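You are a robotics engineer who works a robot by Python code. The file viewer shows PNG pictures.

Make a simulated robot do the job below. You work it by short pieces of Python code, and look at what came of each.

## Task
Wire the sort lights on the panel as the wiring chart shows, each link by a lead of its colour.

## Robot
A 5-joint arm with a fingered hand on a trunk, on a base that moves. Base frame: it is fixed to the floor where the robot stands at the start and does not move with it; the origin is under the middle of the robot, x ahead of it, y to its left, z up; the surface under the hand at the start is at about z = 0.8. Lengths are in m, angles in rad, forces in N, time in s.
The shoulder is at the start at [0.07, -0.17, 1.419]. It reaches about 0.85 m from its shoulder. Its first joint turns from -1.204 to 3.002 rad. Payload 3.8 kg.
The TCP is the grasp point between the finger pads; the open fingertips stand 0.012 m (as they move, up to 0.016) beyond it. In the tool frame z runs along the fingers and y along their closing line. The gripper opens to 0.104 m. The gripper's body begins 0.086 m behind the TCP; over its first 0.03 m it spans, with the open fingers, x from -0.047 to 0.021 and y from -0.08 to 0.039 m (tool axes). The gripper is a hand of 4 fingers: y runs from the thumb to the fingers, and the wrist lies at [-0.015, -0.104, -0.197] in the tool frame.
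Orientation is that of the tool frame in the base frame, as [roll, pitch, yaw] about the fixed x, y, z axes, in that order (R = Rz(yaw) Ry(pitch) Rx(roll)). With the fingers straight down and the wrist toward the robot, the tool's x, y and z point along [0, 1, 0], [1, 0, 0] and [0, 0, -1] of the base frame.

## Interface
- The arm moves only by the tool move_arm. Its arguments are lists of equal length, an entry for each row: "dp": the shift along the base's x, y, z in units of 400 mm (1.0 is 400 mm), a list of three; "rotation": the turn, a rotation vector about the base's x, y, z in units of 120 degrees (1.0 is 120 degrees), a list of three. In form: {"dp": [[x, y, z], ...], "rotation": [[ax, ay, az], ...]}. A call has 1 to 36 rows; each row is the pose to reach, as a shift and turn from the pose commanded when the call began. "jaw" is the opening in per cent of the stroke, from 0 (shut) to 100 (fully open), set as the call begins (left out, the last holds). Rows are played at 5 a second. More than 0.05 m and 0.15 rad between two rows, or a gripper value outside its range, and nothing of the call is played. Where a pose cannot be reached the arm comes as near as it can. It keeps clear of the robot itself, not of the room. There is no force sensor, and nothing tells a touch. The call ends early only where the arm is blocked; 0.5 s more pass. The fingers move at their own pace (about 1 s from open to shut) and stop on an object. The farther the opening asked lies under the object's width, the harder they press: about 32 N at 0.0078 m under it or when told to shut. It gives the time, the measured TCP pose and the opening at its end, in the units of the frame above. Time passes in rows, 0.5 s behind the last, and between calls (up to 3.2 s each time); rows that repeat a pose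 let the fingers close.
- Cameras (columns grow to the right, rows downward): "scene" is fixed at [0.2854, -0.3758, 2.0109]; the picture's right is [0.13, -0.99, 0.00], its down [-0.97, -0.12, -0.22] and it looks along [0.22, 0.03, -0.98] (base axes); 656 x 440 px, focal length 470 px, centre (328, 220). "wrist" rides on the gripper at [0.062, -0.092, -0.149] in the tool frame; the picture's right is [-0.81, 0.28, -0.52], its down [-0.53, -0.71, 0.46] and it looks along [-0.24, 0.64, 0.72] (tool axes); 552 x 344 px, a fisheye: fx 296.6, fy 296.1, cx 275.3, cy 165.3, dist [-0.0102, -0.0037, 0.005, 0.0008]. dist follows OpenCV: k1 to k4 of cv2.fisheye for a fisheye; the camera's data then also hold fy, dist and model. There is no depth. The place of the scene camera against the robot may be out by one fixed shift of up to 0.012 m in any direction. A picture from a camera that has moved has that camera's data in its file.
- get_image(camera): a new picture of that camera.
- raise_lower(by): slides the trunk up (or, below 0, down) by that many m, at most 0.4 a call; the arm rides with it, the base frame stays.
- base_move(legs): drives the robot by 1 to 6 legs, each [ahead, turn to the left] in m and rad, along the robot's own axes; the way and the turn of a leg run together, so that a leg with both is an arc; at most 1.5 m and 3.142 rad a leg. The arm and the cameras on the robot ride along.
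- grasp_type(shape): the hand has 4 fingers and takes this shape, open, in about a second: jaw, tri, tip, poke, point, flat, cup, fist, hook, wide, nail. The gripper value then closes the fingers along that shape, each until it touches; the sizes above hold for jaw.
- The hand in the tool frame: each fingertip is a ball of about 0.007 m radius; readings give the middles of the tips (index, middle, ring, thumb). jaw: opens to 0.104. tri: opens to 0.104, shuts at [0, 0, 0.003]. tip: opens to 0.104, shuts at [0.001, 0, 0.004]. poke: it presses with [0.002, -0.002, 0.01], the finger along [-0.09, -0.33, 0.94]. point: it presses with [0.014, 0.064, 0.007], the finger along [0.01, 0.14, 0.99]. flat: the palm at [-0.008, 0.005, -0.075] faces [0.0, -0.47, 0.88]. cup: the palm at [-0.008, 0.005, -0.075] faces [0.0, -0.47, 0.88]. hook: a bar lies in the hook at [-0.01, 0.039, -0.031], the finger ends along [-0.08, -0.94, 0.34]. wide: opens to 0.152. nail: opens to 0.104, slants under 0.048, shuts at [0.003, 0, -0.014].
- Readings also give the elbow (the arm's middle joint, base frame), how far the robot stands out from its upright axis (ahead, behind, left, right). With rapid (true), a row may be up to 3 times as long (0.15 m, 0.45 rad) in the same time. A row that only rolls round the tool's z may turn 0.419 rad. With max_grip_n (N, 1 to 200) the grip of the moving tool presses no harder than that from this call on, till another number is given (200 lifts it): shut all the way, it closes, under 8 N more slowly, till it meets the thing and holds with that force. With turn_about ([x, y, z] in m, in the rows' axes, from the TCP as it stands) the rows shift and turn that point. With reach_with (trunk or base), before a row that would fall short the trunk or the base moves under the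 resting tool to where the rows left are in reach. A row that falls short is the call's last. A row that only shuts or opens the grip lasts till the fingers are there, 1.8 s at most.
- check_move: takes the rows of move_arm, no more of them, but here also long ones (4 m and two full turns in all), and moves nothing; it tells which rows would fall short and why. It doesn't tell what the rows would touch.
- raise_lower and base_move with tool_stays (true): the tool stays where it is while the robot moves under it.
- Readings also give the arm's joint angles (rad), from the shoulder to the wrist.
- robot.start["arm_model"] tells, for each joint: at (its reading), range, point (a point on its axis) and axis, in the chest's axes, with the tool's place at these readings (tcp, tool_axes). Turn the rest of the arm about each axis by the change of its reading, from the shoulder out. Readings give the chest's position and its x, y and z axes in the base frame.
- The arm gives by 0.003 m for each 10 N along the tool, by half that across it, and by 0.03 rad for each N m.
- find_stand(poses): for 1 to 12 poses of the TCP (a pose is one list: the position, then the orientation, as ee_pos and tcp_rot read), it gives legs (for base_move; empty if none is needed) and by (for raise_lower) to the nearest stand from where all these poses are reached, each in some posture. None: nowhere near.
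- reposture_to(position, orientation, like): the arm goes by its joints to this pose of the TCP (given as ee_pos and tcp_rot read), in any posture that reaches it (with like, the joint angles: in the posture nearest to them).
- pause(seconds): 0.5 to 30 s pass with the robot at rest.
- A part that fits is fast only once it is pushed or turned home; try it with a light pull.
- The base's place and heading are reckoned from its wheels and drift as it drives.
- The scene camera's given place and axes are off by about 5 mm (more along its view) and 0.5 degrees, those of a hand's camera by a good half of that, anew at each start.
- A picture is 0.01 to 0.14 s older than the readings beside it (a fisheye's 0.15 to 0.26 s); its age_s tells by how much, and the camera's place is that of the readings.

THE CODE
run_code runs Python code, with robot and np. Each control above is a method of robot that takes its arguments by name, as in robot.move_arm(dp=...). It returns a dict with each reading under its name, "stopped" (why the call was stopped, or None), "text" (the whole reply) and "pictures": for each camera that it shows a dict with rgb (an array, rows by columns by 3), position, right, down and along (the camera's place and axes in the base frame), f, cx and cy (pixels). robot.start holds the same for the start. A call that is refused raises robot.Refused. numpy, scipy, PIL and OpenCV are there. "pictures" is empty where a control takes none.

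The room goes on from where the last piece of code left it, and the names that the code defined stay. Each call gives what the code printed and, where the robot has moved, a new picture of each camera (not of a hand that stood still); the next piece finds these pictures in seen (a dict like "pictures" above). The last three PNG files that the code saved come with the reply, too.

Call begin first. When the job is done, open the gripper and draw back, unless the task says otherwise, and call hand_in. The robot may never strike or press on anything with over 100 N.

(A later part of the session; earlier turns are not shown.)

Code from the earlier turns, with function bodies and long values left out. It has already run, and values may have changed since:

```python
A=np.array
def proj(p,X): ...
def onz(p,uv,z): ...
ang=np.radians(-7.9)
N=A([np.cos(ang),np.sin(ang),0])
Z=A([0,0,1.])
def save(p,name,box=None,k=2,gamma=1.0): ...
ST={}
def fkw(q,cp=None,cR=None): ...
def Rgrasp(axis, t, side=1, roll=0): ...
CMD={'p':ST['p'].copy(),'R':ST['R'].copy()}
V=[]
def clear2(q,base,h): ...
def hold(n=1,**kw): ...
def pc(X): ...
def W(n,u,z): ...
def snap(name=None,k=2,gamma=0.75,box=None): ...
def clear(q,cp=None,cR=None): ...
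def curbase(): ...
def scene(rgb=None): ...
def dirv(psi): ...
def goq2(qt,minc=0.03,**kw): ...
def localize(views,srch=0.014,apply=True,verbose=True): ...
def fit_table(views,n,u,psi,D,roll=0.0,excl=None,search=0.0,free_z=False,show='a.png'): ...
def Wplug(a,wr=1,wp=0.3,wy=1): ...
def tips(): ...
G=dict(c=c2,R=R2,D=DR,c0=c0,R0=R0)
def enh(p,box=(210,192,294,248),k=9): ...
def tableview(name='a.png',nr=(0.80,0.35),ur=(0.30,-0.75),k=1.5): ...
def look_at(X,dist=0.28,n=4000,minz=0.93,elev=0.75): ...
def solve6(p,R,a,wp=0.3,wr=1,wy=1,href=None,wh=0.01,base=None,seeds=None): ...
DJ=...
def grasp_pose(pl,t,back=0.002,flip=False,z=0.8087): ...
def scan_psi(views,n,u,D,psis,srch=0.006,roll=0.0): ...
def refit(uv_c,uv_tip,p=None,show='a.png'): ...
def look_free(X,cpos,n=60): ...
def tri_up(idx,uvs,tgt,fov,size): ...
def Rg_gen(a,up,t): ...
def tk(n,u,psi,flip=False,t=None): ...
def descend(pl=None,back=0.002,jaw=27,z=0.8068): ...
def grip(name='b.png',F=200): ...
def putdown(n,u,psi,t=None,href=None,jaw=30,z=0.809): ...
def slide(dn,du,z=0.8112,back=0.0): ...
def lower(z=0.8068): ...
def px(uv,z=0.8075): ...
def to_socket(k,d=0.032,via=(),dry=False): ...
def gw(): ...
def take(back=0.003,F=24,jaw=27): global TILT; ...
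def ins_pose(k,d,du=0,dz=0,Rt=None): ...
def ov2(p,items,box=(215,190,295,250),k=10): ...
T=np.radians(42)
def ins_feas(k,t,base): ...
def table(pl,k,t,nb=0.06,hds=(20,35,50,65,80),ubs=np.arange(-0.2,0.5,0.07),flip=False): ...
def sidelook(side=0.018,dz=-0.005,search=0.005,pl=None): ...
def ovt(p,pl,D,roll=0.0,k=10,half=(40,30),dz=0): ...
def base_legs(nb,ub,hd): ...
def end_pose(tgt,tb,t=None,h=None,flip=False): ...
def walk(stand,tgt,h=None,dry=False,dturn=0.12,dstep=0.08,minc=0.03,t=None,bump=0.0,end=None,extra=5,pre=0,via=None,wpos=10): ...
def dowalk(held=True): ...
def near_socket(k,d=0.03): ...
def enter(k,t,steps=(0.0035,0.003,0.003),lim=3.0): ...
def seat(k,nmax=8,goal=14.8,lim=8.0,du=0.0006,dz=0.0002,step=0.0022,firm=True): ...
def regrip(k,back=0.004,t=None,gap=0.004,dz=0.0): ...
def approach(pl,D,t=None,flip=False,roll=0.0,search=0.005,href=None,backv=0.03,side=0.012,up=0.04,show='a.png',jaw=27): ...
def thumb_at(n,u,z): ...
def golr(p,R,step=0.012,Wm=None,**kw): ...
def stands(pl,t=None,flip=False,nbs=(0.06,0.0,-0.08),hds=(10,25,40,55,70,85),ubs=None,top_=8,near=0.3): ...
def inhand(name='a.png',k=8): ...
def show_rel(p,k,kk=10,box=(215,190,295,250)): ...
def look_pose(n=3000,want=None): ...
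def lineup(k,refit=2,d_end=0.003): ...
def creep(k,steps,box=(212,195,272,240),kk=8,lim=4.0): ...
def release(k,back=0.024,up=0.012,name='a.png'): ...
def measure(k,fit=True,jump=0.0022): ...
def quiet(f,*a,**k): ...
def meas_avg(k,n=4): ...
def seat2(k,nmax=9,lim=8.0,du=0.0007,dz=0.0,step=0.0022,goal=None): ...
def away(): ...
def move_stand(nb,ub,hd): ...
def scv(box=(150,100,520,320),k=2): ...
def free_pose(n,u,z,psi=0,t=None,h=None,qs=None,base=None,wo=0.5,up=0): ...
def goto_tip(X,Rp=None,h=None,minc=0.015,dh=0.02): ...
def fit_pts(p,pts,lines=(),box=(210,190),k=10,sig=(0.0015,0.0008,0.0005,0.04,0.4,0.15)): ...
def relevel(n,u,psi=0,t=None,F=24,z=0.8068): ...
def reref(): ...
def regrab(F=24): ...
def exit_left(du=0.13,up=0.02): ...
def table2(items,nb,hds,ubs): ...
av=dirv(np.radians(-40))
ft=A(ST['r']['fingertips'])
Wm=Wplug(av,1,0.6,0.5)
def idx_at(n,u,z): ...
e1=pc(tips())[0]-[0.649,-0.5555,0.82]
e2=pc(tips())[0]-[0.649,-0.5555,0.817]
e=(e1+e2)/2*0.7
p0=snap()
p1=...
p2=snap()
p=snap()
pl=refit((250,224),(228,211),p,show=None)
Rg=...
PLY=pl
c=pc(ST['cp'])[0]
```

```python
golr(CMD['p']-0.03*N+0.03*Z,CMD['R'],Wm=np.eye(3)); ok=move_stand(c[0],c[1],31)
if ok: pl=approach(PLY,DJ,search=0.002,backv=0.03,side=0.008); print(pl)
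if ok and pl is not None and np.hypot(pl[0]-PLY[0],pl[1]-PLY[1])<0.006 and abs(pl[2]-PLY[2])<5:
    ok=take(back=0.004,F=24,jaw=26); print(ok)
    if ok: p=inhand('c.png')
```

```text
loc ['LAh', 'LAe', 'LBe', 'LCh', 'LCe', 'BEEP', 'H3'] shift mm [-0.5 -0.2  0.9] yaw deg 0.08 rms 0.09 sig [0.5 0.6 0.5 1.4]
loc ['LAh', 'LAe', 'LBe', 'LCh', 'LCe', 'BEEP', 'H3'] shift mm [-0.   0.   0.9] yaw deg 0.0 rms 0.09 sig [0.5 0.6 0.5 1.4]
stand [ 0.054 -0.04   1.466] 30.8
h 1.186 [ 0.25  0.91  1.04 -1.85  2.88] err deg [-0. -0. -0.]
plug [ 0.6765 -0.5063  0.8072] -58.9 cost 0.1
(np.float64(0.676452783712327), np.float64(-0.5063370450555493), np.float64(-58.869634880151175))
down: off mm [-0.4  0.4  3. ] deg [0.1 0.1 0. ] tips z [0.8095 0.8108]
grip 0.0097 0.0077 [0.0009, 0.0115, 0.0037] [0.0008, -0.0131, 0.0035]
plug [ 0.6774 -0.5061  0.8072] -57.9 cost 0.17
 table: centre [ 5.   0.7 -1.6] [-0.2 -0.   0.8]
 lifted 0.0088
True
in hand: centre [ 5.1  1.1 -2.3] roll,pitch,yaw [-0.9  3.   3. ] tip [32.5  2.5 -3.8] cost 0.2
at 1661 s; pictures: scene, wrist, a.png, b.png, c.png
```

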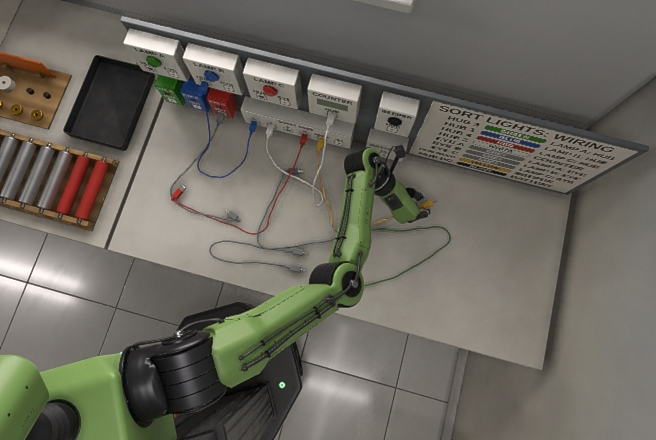

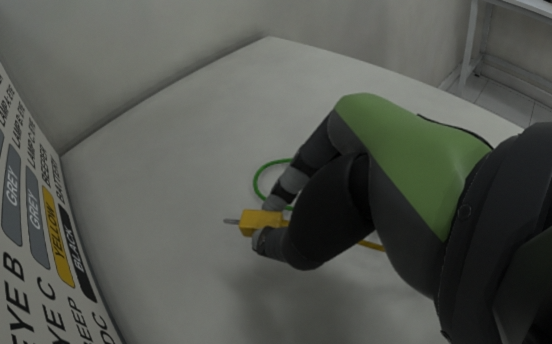

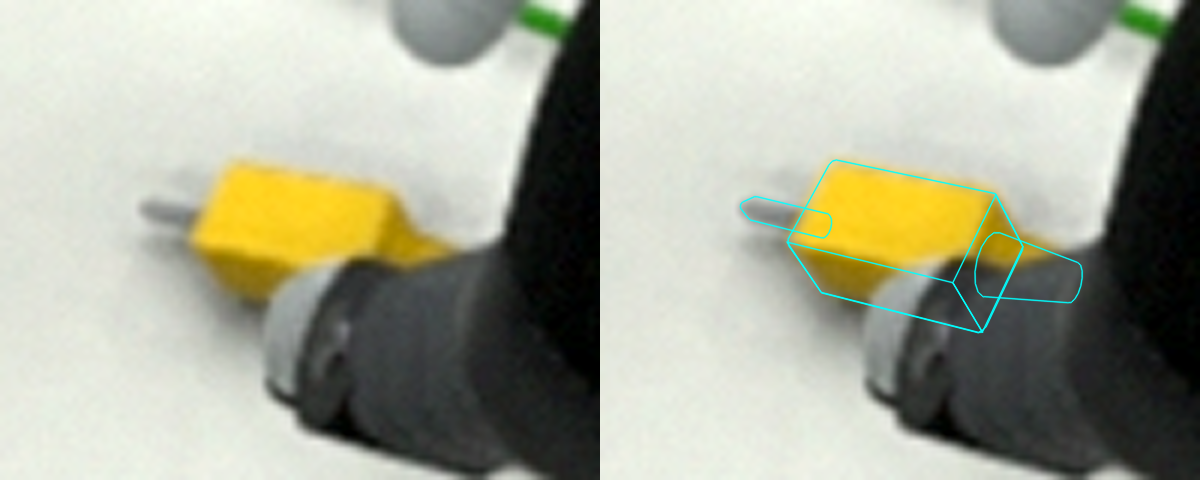

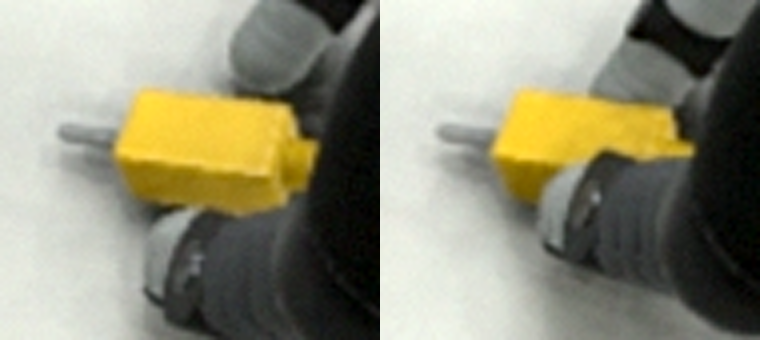

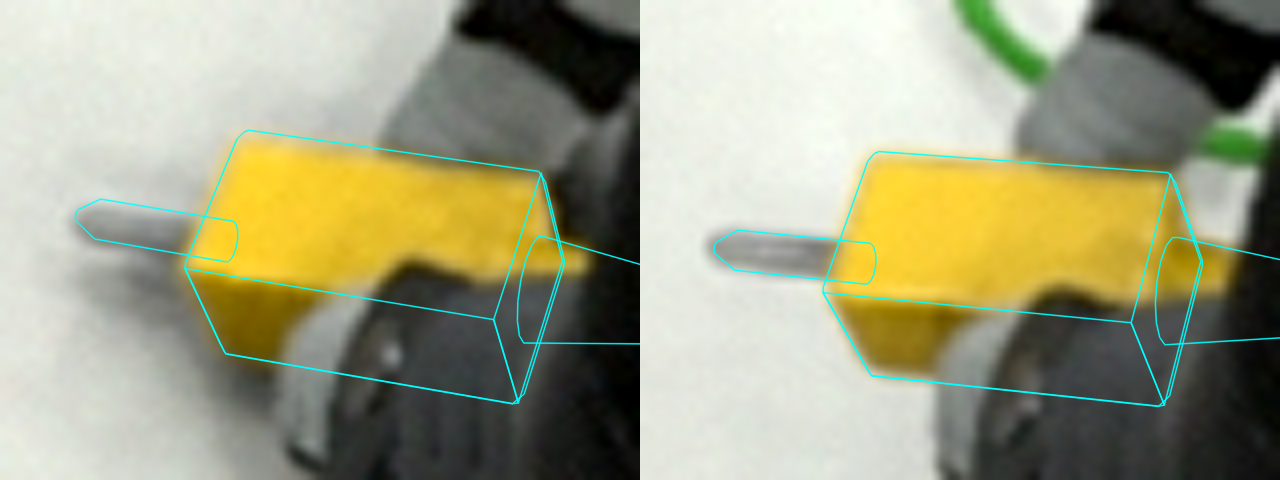

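```python
ok=walk(None,(0.655,-0.372,1.03,0),extra=8,bump=0.02,via=(-0.04,-0.06))
if ok: p=inhand(); localize([p],0.008); sc=tableview('b.png')
```

```text
end h 1.447 [-0.49  1.05  1.82 -1.39  2.86] [-0. -0. -0.]
walked [ 0.054 -0.04   1.448] 30.8 tool [ 0.651 -0.369  1.034] gw 0.0092
in hand: centre [ 6.3  1.  -1.1] roll,pitch,yaw [ -0.5 -10.1   1.3] tip [33.3  1.7  3.7] cost 0.34
localize: too few 1
at 1678 s; pictures: scene, wrist, a.png, b.png
```

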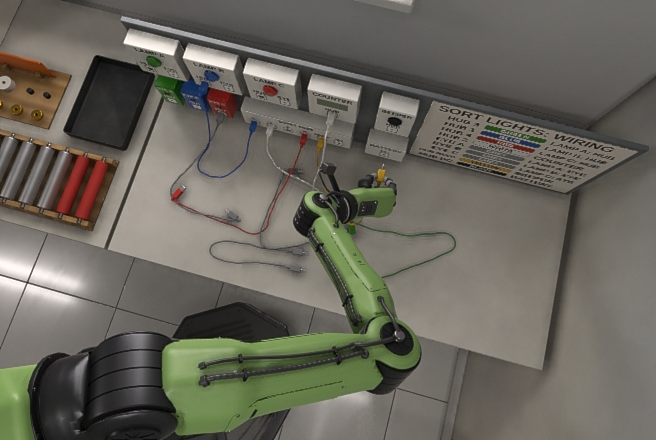

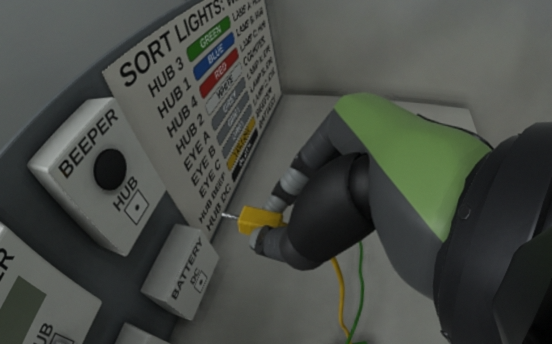

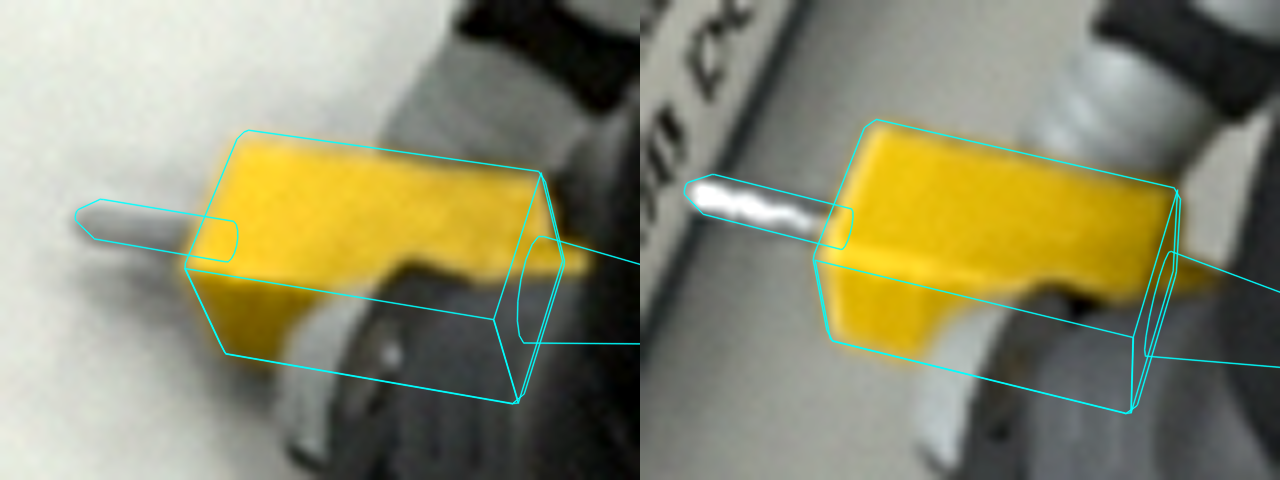

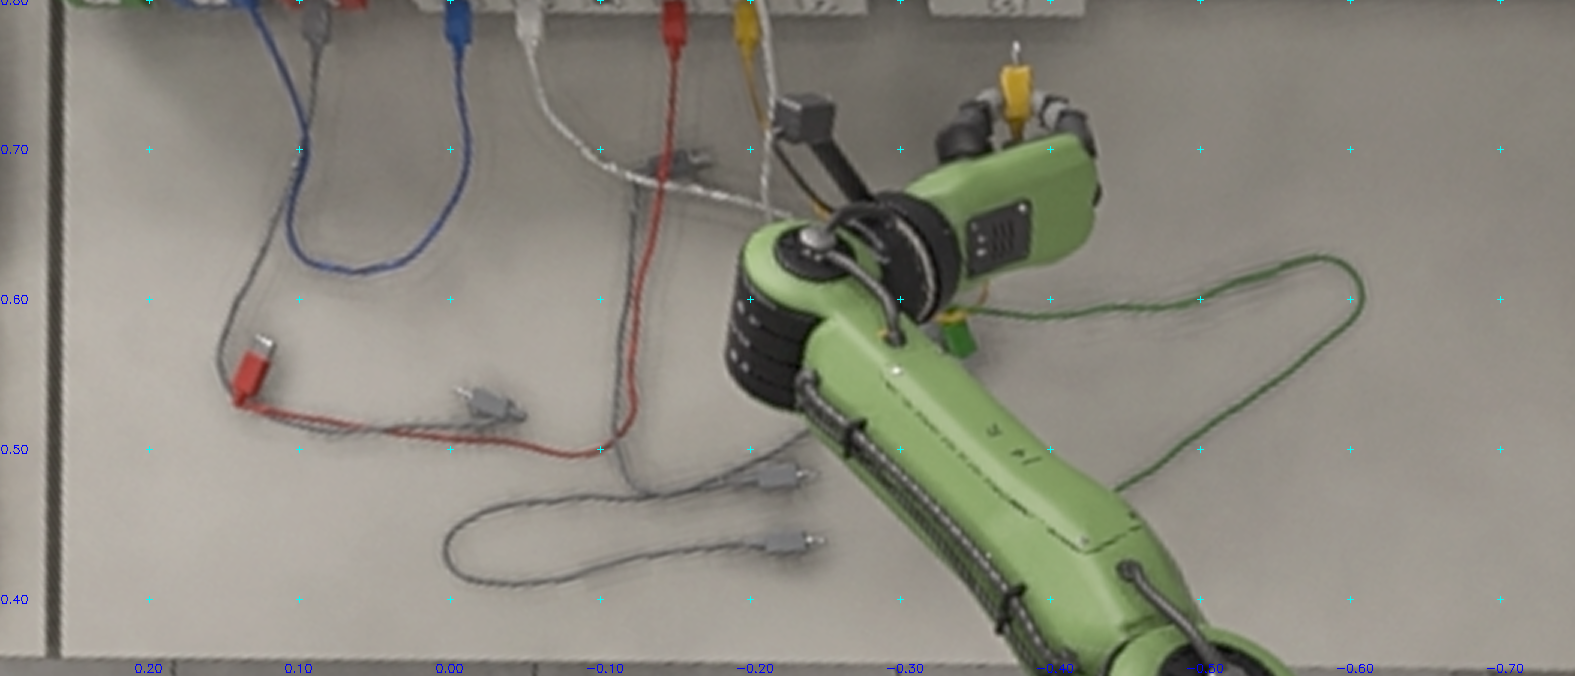

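```python
if near_socket('BEEP',0.028):
    hold(1); p,t,e=measure('BEEP',jump=0.004); save(ov2(p,[(G['c'],G['R'],DJ)],box=(210,190,290,250),k=10),'a.png',k=1); print(np.round(ST['q'],2),ST['cp'][2])
```

```text
insert h 1.466 [ 0.05  0.82  1.33 -1.32  2.31] [-0. -0. -0.]
 seen ['BEEP'] shift [-0.3 -0.6  0.1]
in hand: centre [ 6.1  1.  -1.4] roll,pitch,yaw [-0.8 -7.7  2.4] tip [33.2  2.2  2.3] cost 0.27
 tip to socket mm (n,u,z) [-29.4   2.2  -0.5] angles [-1.6  2.1  0.7]
[-0.08  0.85  1.48 -1.4   2.4 ] 1.4656
at 1682 s; pictures: scene, wrist, a.png
```

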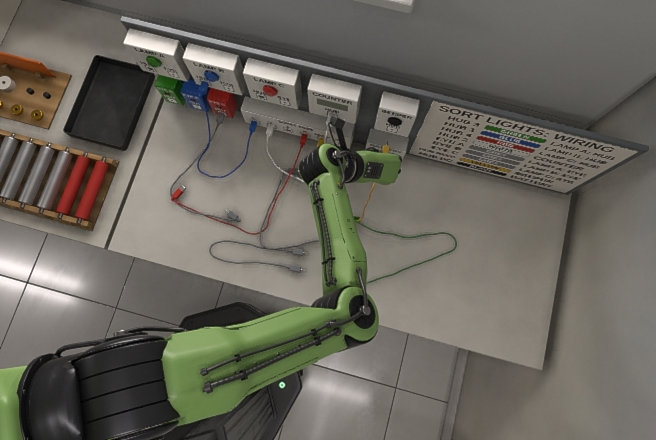

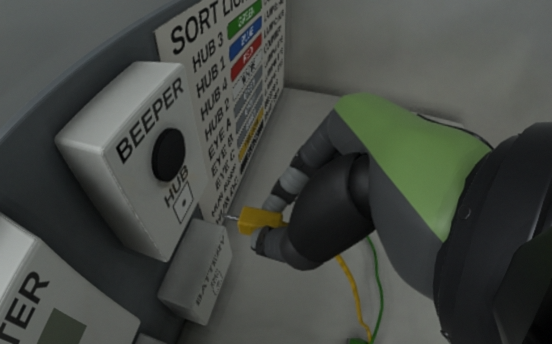

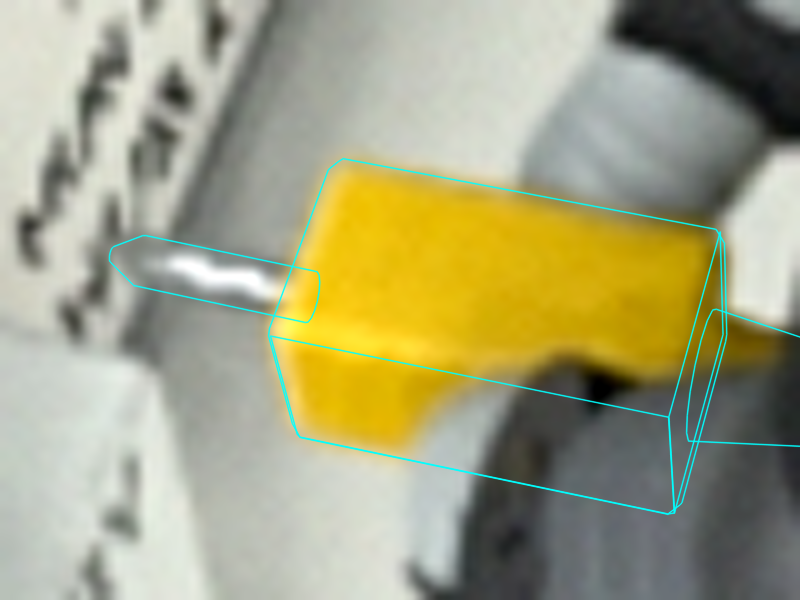

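```python
p,t,e=lineup('BEEP',refit=2)
```

```text
seen ['BEEP'] shift [-0.3 -0.6  0.1]
in hand: centre [ 6.1  1.  -1.4] roll,pitch,yaw [-1.1 -7.5  2.1] tip [33.3  2.1  2.2] cost 0.28
 tip to socket mm (n,u,z) [-29.4   2.1  -0.5] angles [-1.8  2.3  0.5]
 seen ['BEEP'] shift [-0.5 -0.1 -0.1]
in hand: centre [ 6.6  0.7 -1.3] roll,pitch,yaw [-1.3 -8.1  0.9] tip [33.8  1.2  2.6] cost 0.3
 tip to socket mm (n,u,z) [-14.2  -0.3   1.4] angles [-0.9  0.  -0.9]
no socket seen
 tip to socket mm (n,u,z) [-2.7 -0.4  0.8] angles [-0.3  0.2 -0.6]
no socket seen
[-1.6  2.3  2.6]
at 1685 s; pictures: scene, wrist, b.png, a.png
```

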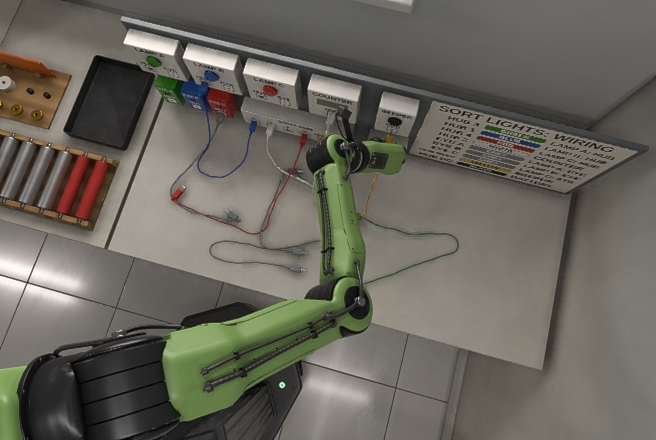

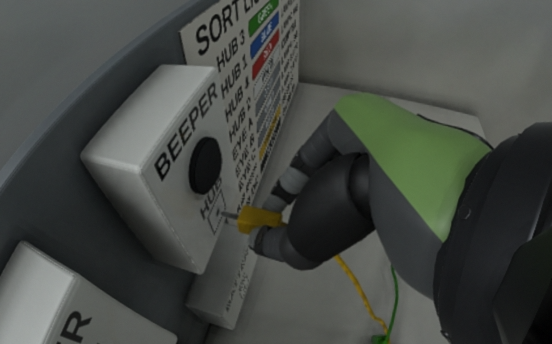

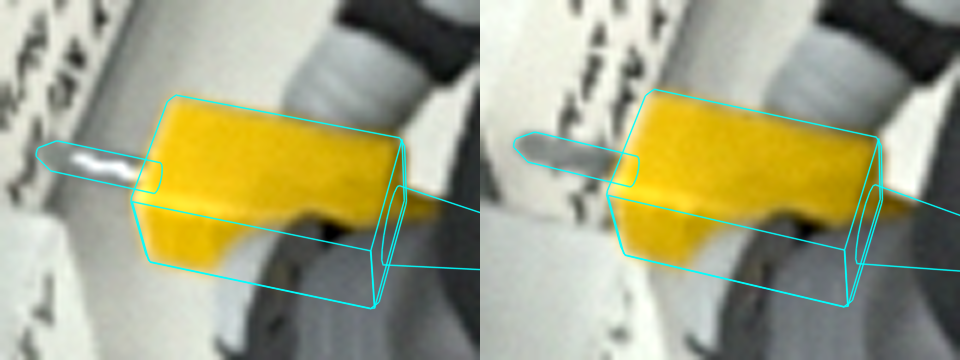

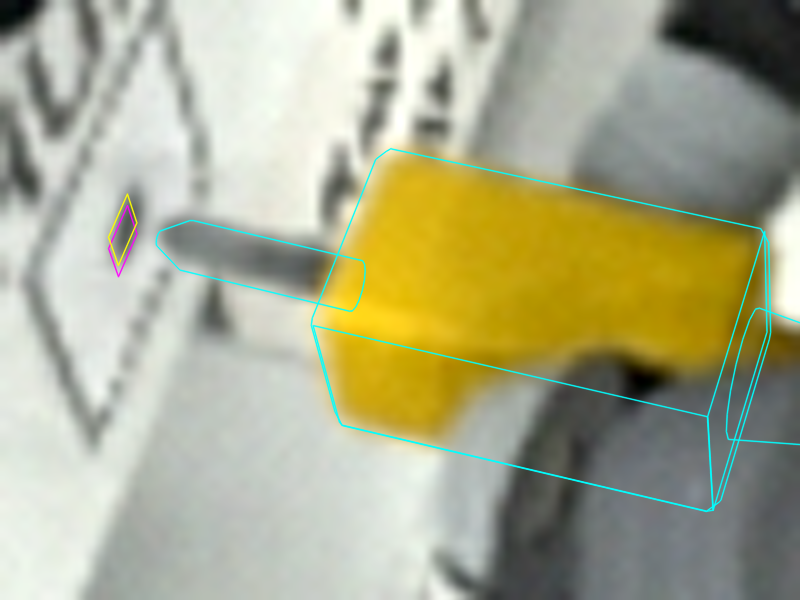

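```python
import inspect
p=creep('BEEP',[(0.001,-0.0003,0.0002),0.0015,0.0015,0.0015,0.002,0.002],box=(206,195,266,240))
```

```text
[-3.1  3.1  2.4] (array([-3.3,  0.1,  0.8]), array([-0.3,  0.2, -0.6])) 0.0108
[-1.9  4.2  1. ] (array([-0.6,  1.2, -0.6]), array([-0.2,  0.2, -0.6])) 0.0108
[-1.8  3.2  1.3] (array([ 1. ,  0.2, -0.3]), array([-0.2,  0.2, -0.6])) 0.0108
[-2.6  2.3 -0.3] (array([ 1.7, -0.7, -1.9]), array([-0.1,  0.3, -0.5])) 0.0108
[-1.7  1.8  3. ] (array([ 4.7, -1.2,  1.4]), array([-0.1,  0.3, -0.5])) 0.0109
[-3.5  3.1  1. ] (array([ 4.9,  0.1, -0.6]), array([ 0.1,  0.3, -0.6])) 0.0096
at 1690 s; pictures: scene, wrist, a.png
```

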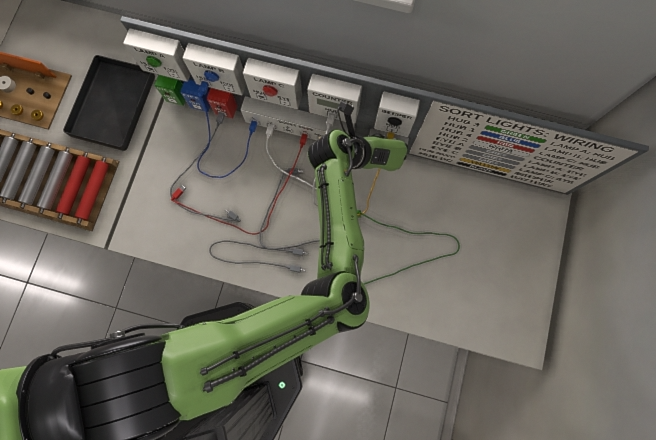

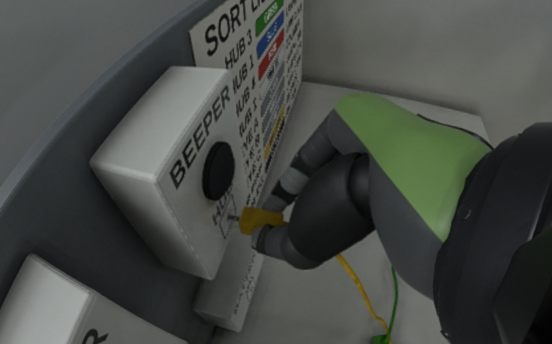

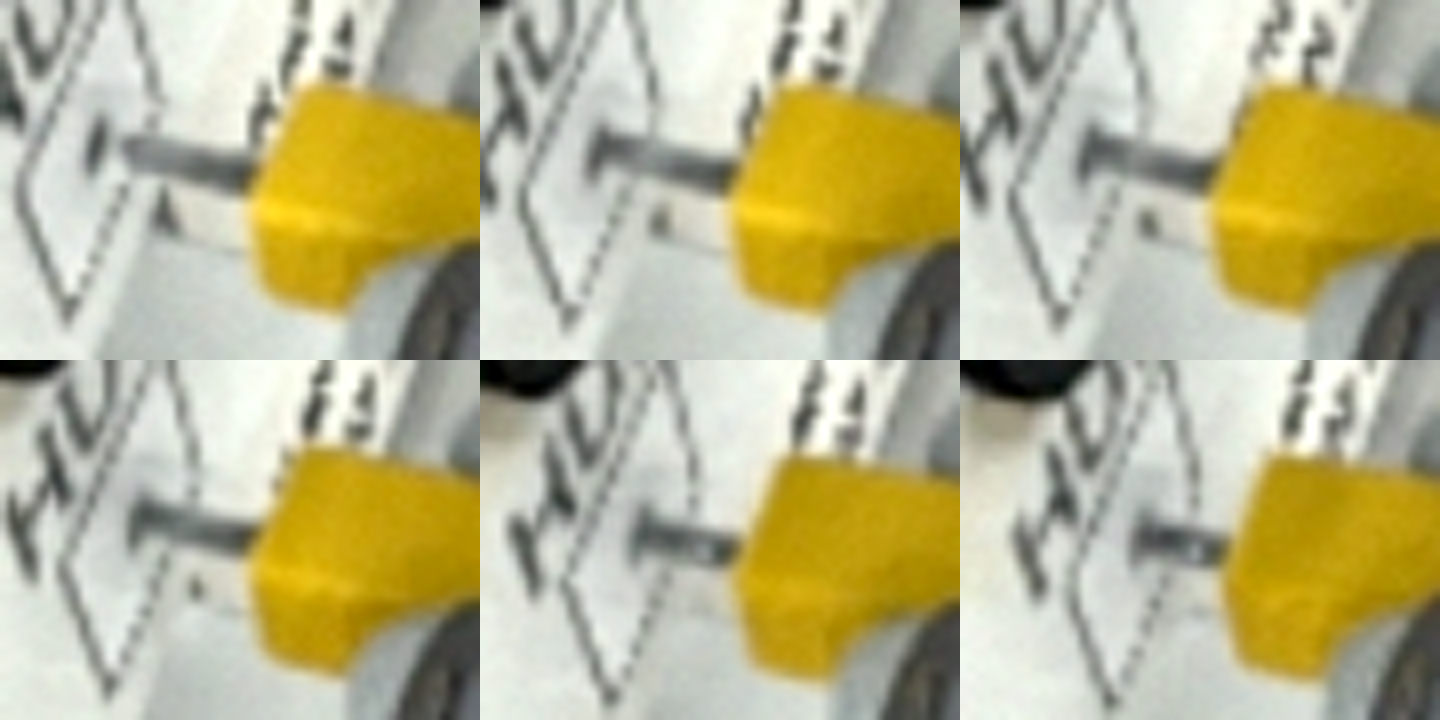

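```python
hold(2,jaw=0,max_grip_n=200); p=seat2('BEEP',lim=7.5,du=0.0005,goal=17.3)
```

```text
[-2.4  2.  -0.4] [ 8.1 -0.5 -2. ] 0.0089
[-3.9  2.   1.3] [ 8.9 -0.1 -0.2] 0.0089
[-4.7  1.6  2.5] [10.3 -0.   1. ] 0.0089
[-6.4  1.4  2.2] [10.8  0.2  0.5] 0.0089
[-8.   0.4  1.8] [11.4 -0.2  0.1] 0.0089
[-4.9  1.2  0.6] [16.7  1.1 -1.1] 0.0087
[-7.8  0.9  0.4] [16.   1.2 -1.3] 0.0078
[-9.6  0.5  0.5] [16.4  1.1 -1.1] 0.0084
[-11.4   0.4   1.2] [16.7  1.2 -0.5] 0.0072
at 1696 s; pictures: scene, wrist, a.png
```

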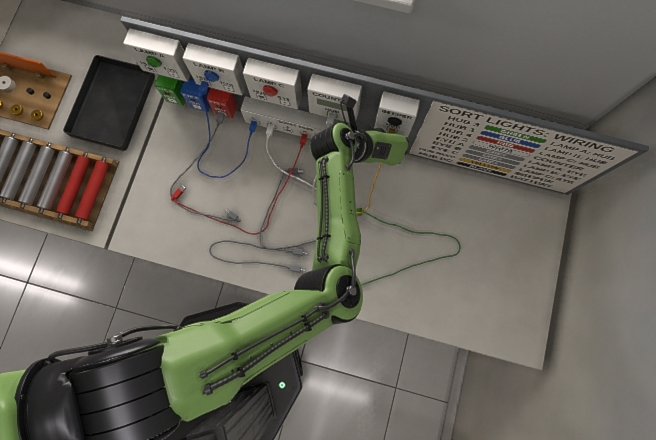

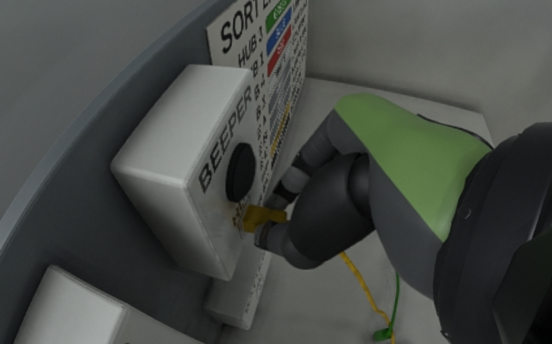

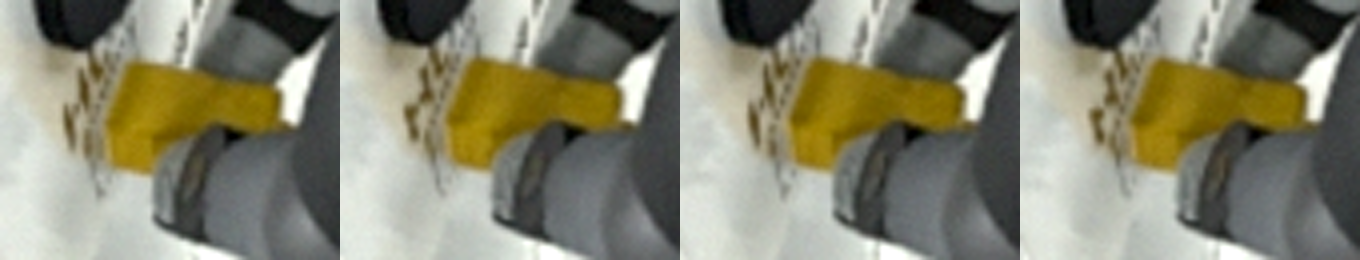

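```python
p,x=release('BEEP')
```

```text
unloaded [-3.2  1.6  0. ]
no socket seen
BEEP gap mm -0.3 off [ 1.3 -0.6] pitch,yaw [-0.3 -1. ] cost 0.23
at 1700 s; pictures: scene, wrist, a.png, b.png
```

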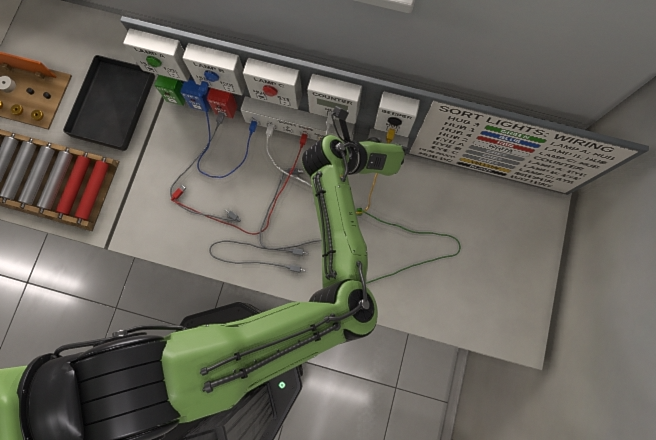

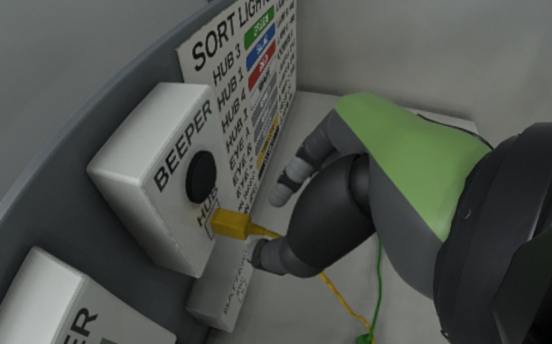

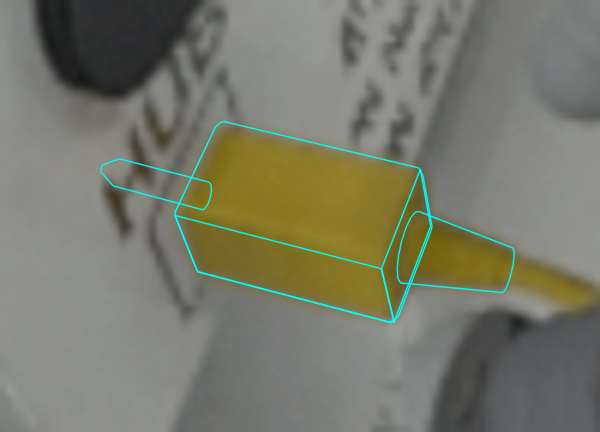

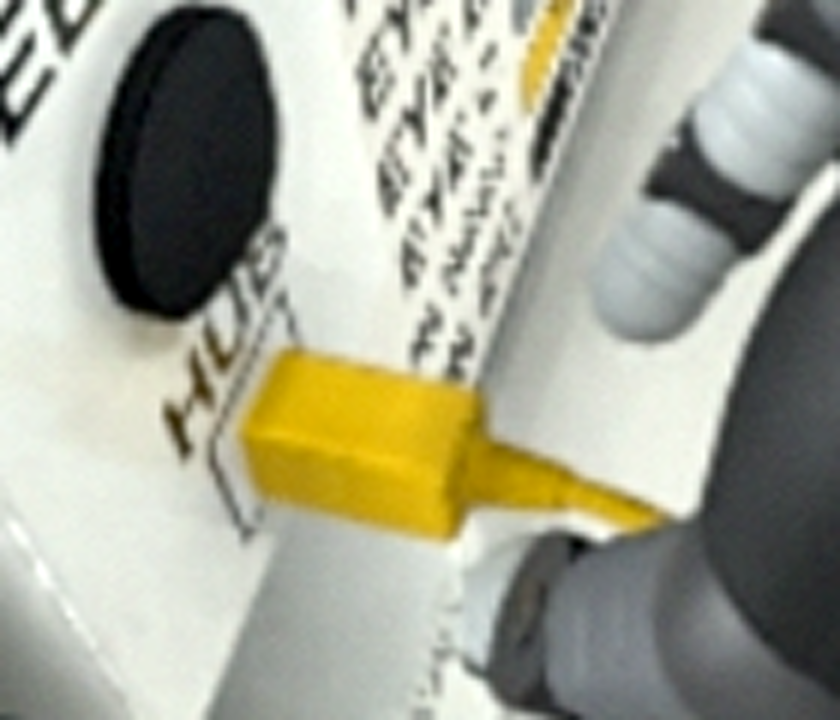

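```python
away(); tableview()
```

```text
at 1708 s; pictures: scene, wrist, a.png
```

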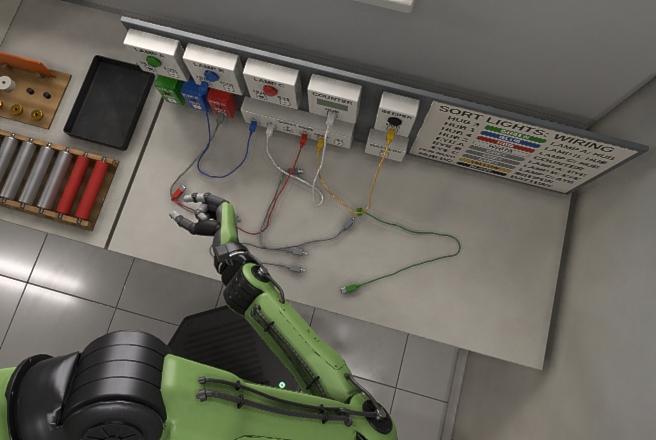

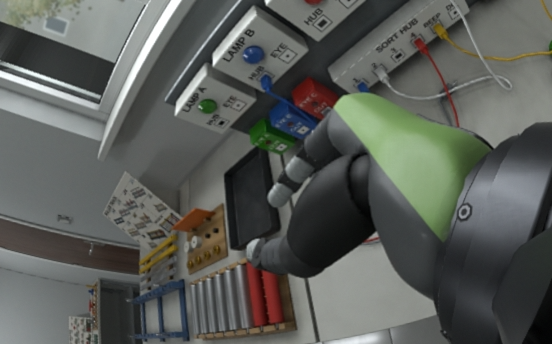

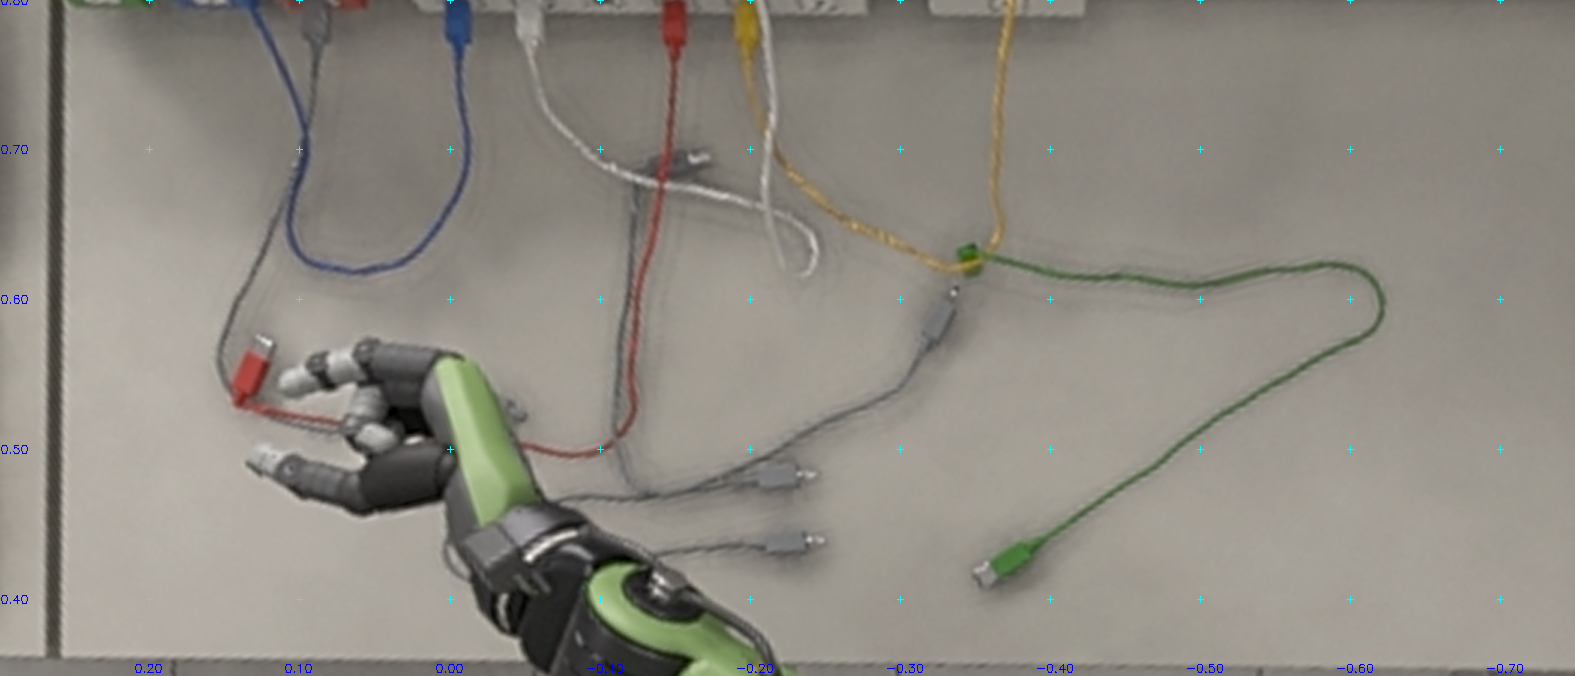

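```python
s=scene(); save(enh(s,box=(320,180,400,240),k=12),'a.png',k=1)
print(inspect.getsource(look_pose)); print(np.round(pc(ST['cp'])[0],3), np.degrees(curbase()[2]-ang), ST['q'])
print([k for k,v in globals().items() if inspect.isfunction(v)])
```

```text
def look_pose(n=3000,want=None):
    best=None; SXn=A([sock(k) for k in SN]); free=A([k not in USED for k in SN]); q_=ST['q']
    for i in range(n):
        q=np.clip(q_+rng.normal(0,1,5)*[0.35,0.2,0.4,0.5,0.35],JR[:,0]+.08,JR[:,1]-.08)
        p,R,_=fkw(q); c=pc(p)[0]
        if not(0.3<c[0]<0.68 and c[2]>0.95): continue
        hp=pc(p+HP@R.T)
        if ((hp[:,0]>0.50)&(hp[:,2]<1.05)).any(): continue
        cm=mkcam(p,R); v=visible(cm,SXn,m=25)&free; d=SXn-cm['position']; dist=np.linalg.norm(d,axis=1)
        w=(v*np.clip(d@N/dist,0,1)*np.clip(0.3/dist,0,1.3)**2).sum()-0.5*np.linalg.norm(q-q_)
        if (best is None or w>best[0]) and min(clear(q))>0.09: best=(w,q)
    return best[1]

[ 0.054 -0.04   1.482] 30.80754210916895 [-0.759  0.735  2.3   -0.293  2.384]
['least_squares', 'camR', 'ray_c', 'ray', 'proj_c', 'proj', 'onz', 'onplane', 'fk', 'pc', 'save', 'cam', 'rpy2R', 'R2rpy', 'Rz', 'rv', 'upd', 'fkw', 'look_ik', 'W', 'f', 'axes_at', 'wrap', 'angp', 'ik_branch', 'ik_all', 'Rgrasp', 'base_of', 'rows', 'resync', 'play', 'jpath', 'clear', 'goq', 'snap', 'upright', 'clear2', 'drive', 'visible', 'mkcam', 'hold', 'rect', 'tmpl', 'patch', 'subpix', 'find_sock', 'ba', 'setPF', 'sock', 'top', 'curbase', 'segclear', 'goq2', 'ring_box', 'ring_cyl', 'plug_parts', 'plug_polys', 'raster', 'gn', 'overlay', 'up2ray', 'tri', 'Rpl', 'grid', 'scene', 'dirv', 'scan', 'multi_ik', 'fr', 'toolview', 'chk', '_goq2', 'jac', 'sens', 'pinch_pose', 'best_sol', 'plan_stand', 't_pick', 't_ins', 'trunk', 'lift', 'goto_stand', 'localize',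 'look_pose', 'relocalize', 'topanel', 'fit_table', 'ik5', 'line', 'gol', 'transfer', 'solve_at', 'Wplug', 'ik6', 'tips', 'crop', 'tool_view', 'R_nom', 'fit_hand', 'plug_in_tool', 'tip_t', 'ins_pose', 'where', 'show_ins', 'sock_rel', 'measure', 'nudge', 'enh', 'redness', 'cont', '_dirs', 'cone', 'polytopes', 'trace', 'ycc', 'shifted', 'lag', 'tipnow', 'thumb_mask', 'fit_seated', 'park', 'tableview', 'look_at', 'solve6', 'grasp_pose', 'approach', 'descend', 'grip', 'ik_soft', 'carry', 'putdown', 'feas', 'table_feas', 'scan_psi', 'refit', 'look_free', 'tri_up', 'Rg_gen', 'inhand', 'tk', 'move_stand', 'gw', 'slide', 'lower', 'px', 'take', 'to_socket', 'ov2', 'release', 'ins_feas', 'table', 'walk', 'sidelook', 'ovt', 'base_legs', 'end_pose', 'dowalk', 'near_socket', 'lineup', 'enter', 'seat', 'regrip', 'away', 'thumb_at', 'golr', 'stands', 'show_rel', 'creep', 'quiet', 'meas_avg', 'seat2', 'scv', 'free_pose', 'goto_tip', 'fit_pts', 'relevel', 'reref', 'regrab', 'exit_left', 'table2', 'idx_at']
at 1708 s; pictures: a.png
```

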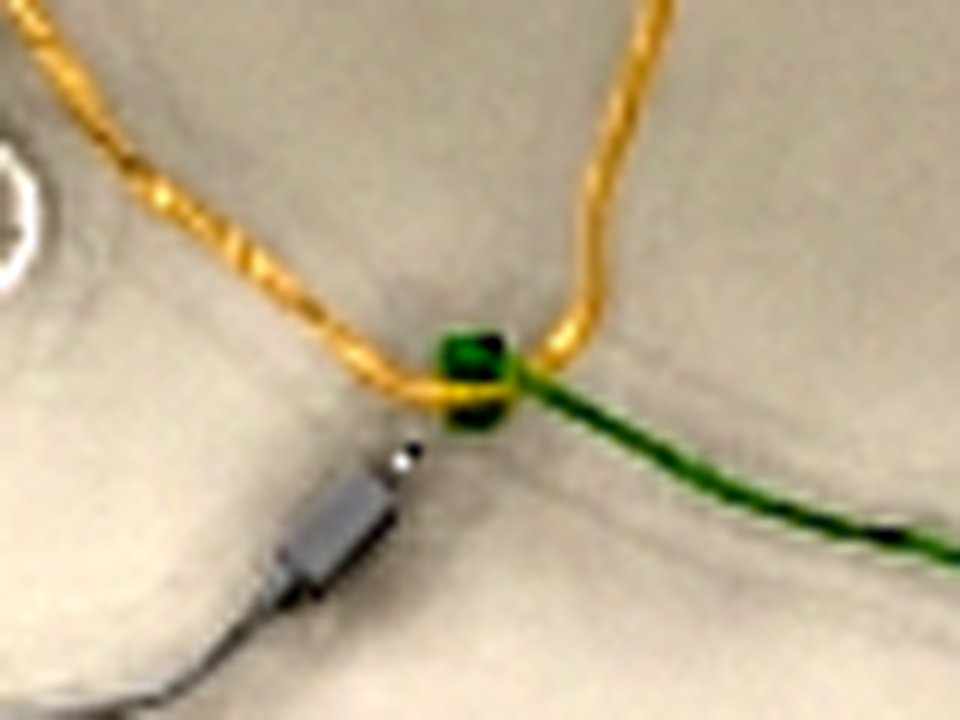

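```python
X=W(0.61,-0.34,0.83)
q=look_at(X,dist=0.30,elev=0.6,minz=0.95,n=8000); print(np.round(q,2),np.round(pc(fkw(q)[0])[0],3),np.round(clear(q),3))
if goq2(q,minc=0.05):
    hold(1); p=snap(); uv=proj(p,X)[0].astype(int); print(uv, np.round(pc(p['position'])[0],3)); save(enh(p,box=(max(0,uv[0]-70),max(0,uv[1]-60),uv[0]+70,uv[1]+60),k=7),'a.png',k=1)
```

```text
[-0.81  1.11  1.64 -0.81  1.79] [ 0.556 -0.424  0.958] [0.134 0.168 0.344 0.612]
[110 188] [ 0.49  -0.306  1.095]
at 1714 s; pictures: scene, wrist, a.png
```

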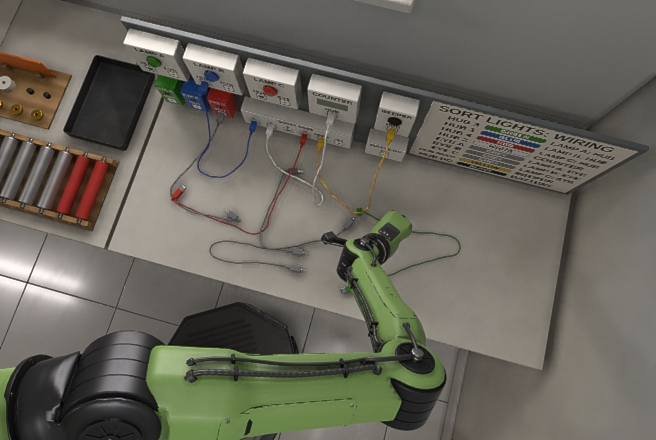

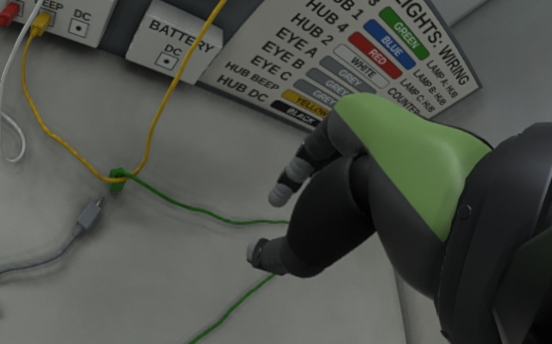

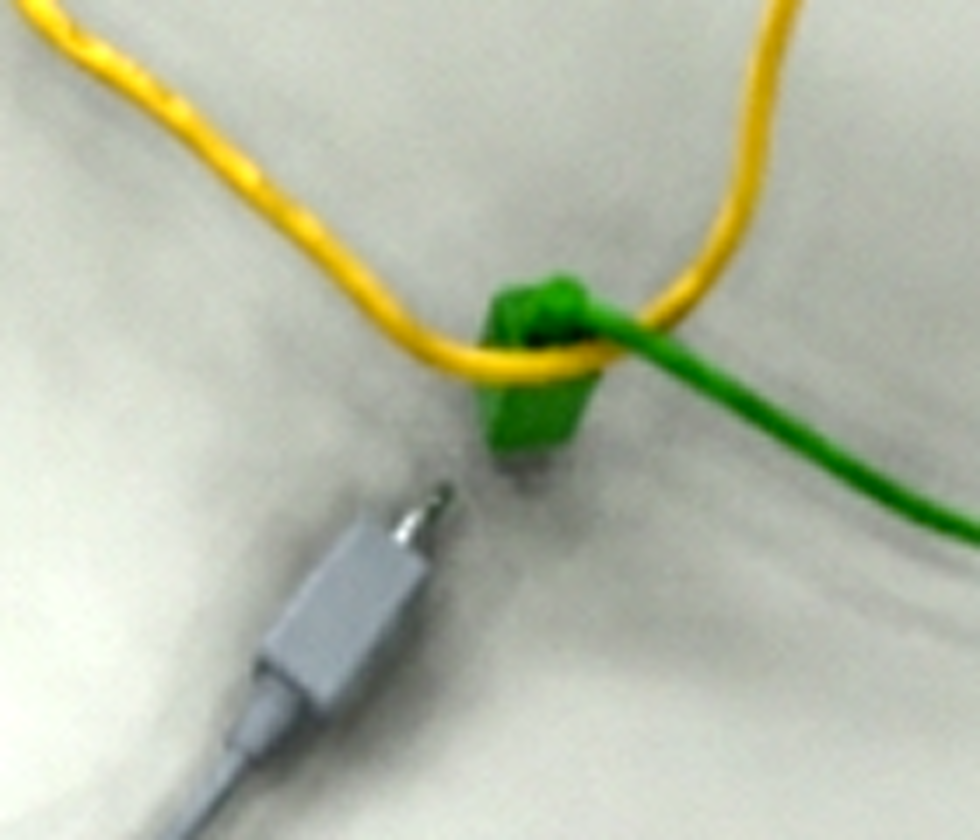

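```python
p=V[-1]; c=pc(onz(p,[(40+342/7,128+615/7)],0.8075))[0]; t=pc(onz(p,[(40+448/7,128+487/7)],0.8072))[0]
pl=fit_table([p],c[0],c[1],np.degrees(np.arctan2(t[1]-c[1],t[0]-c[0])),DJ,search=0.004,show=None); save(ovt(p,pl,DJ,k=6,half=(50,40)),'a.png',k=1)
table2([pl],0.054,(31,),(-0.04,0.03,0.1,0.17))
table2([pl],0.054,(40,),(-0.04,0.03,0.1,0.17))
PL=pl
```

```text
plug [ 0.5854 -0.3237  0.8072] -26.0 cost 0.12
31 -0.04 h 1.21 q [-0.31, 0.82, 2.02, -1.96, 2.95] e [5, 3, 2] c [0.17, 0.42]
31 0.03 h 1.25 q [-0.37, 0.86, 1.8, -1.81, 2.95] e [-2, 3, 0] c [0.17, 0.47]
31 0.1 h 1.32 q [-0.39, 0.83, 1.46, -1.46, 2.95] e [-1, 5, 0] c [0.17, 0.48]
31 0.17 h 1.36 q [-0.36, 0.83, 1.16, -1.16, 2.95] e [0, 4, 0] c [0.17, 0.48]
40 -0.04 h 1.29 q [-0.37, 0.76, 1.72, -1.87, 2.95] e [-5, 9, 2] c [0.16, 0.46]
40 0.03 h 1.38 q [-0.36, 0.71, 1.31, -1.45, 2.95] e [-3, 11, 1] c [0.16, 0.48]
40 0.1 h 1.43 q [-0.3, 0.7, 0.94, -1.1, 2.95] e [-1, 10, 0] c [0.16, 0.48]
40 0.17 h 1.43 q [-0.23, 0.73, 0.61, -0.81, 2.95] e [1, 7, 0] c [0.17, 0.48]
at 1714 s; pictures: a.png
```

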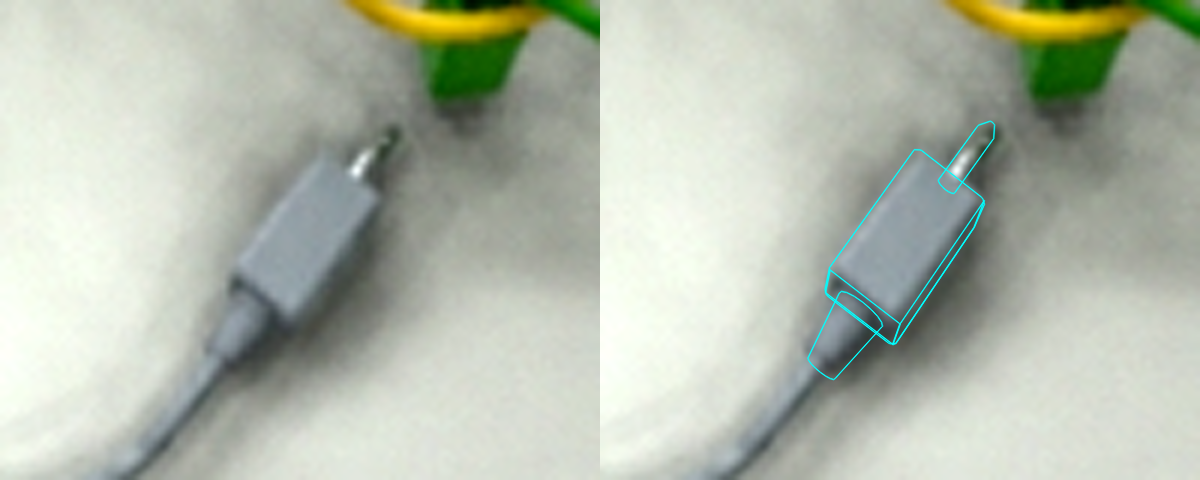

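```python
table2([PL],0.054,(18,24,28),(0.02,0.08,0.14,0.2))
print(ST['r'].get('stands_out',None), [k for k in ST['r'].keys()])
```

```text
18 0.02 h 1.14 q [-0.1, 0.83, 2.1, -1.96, 2.64] e [7, 2, 5] c [0.17, 0.44]
18 0.08 h 1.14 q [-0.14, 0.94, 1.99, -1.94, 2.69] e [0, 0, 0] c [0.16, 0.48]
18 0.14 h 1.21 q [-0.25, 0.94, 1.75, -1.63, 2.78] e [0, 0, 0] c [0.16, 0.48]
18 0.2 h 1.25 q [-0.26, 0.94, 1.5, -1.38, 2.79] e [0, 0, 0] c [0.16, 0.48]
24 0.02 h 1.17 q [-0.24, 0.89, 2.03, -1.96, 2.83] e [3, 1, 2] c [0.17, 0.44]
24 0.08 h 1.22 q [-0.33, 0.93, 1.83, -1.75, 2.9] e [0, 0, 0] c [0.16, 0.48]
24 0.14 h 1.26 q [-0.38, 0.93, 1.59, -1.48, 2.94] e [0, 0, 0] c [0.16, 0.48]
24 0.2 h 1.30 q [-0.36, 0.93, 1.35, -1.24, 2.93] e [0, 0, 0] c [0.16, 0.48]
28 0.02 h 1.20 q [-0.33, 0.9, 1.96, -1.94, 2.94] e [0, 0, 0] c [0.16, 0.45]
28 0.08 h 1.27 q [-0.38, 0.88, 1.69, -1.64, 2.95] e [-1, 2, 0] c [0.17, 0.48]
28 0.14 h 1.31 q [-0.39, 0.87, 1.43, -1.38, 2.95] e [-1, 3, 0] c [0.17, 0.48]
28 0.2 h 1.33 q [-0.37, 0.88, 1.19, -1.14, 2.95] e [0, 2, 0] c [0.16, 0.48]
None ['stopped', 'text', 'time_s', 'ee_pos', 'tcp_rot', 'grip_width', 'shape', 'fingertips', 'joint angles', 'elbow', "joints allow a turn about the tool's z of", 'trunk travel left (down, up)', 'robot x, y, heading', 'stands out', 'chest position', 'chest axes', 'pictures']
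at 1714 s; pictures: none, as the robot has not moved
```

```python
if move_stand(0.05,0.14,22):
    pl=approach(PL,DJ,backv=0.035,jaw=26)
```

```text
loc ['LAh', 'LAe', 'LBe', 'LCh', 'EB'] shift mm [0.9 2.7 0.7] yaw deg 0.15 rms 0.04 sig [0.6 0.6 0.5 2.2]
loc ['LAh', 'LAe', 'LBe', 'LCh', 'LCe', 'EB'] shift mm [-0.2 -0.   0.9] yaw deg -0.04 rms 0.06 sig [0.5 0.6 0.5 1.9]
stand [0.05  0.135 1.472] 21.4
h 1.237 [-0.31  0.94  1.67 -1.57  2.86] err deg [0. 0. 0.]
plug [ 0.5861 -0.3258  0.8072] -28.8 cost 0.08
at 1736 s; pictures: scene, wrist, a.png
```

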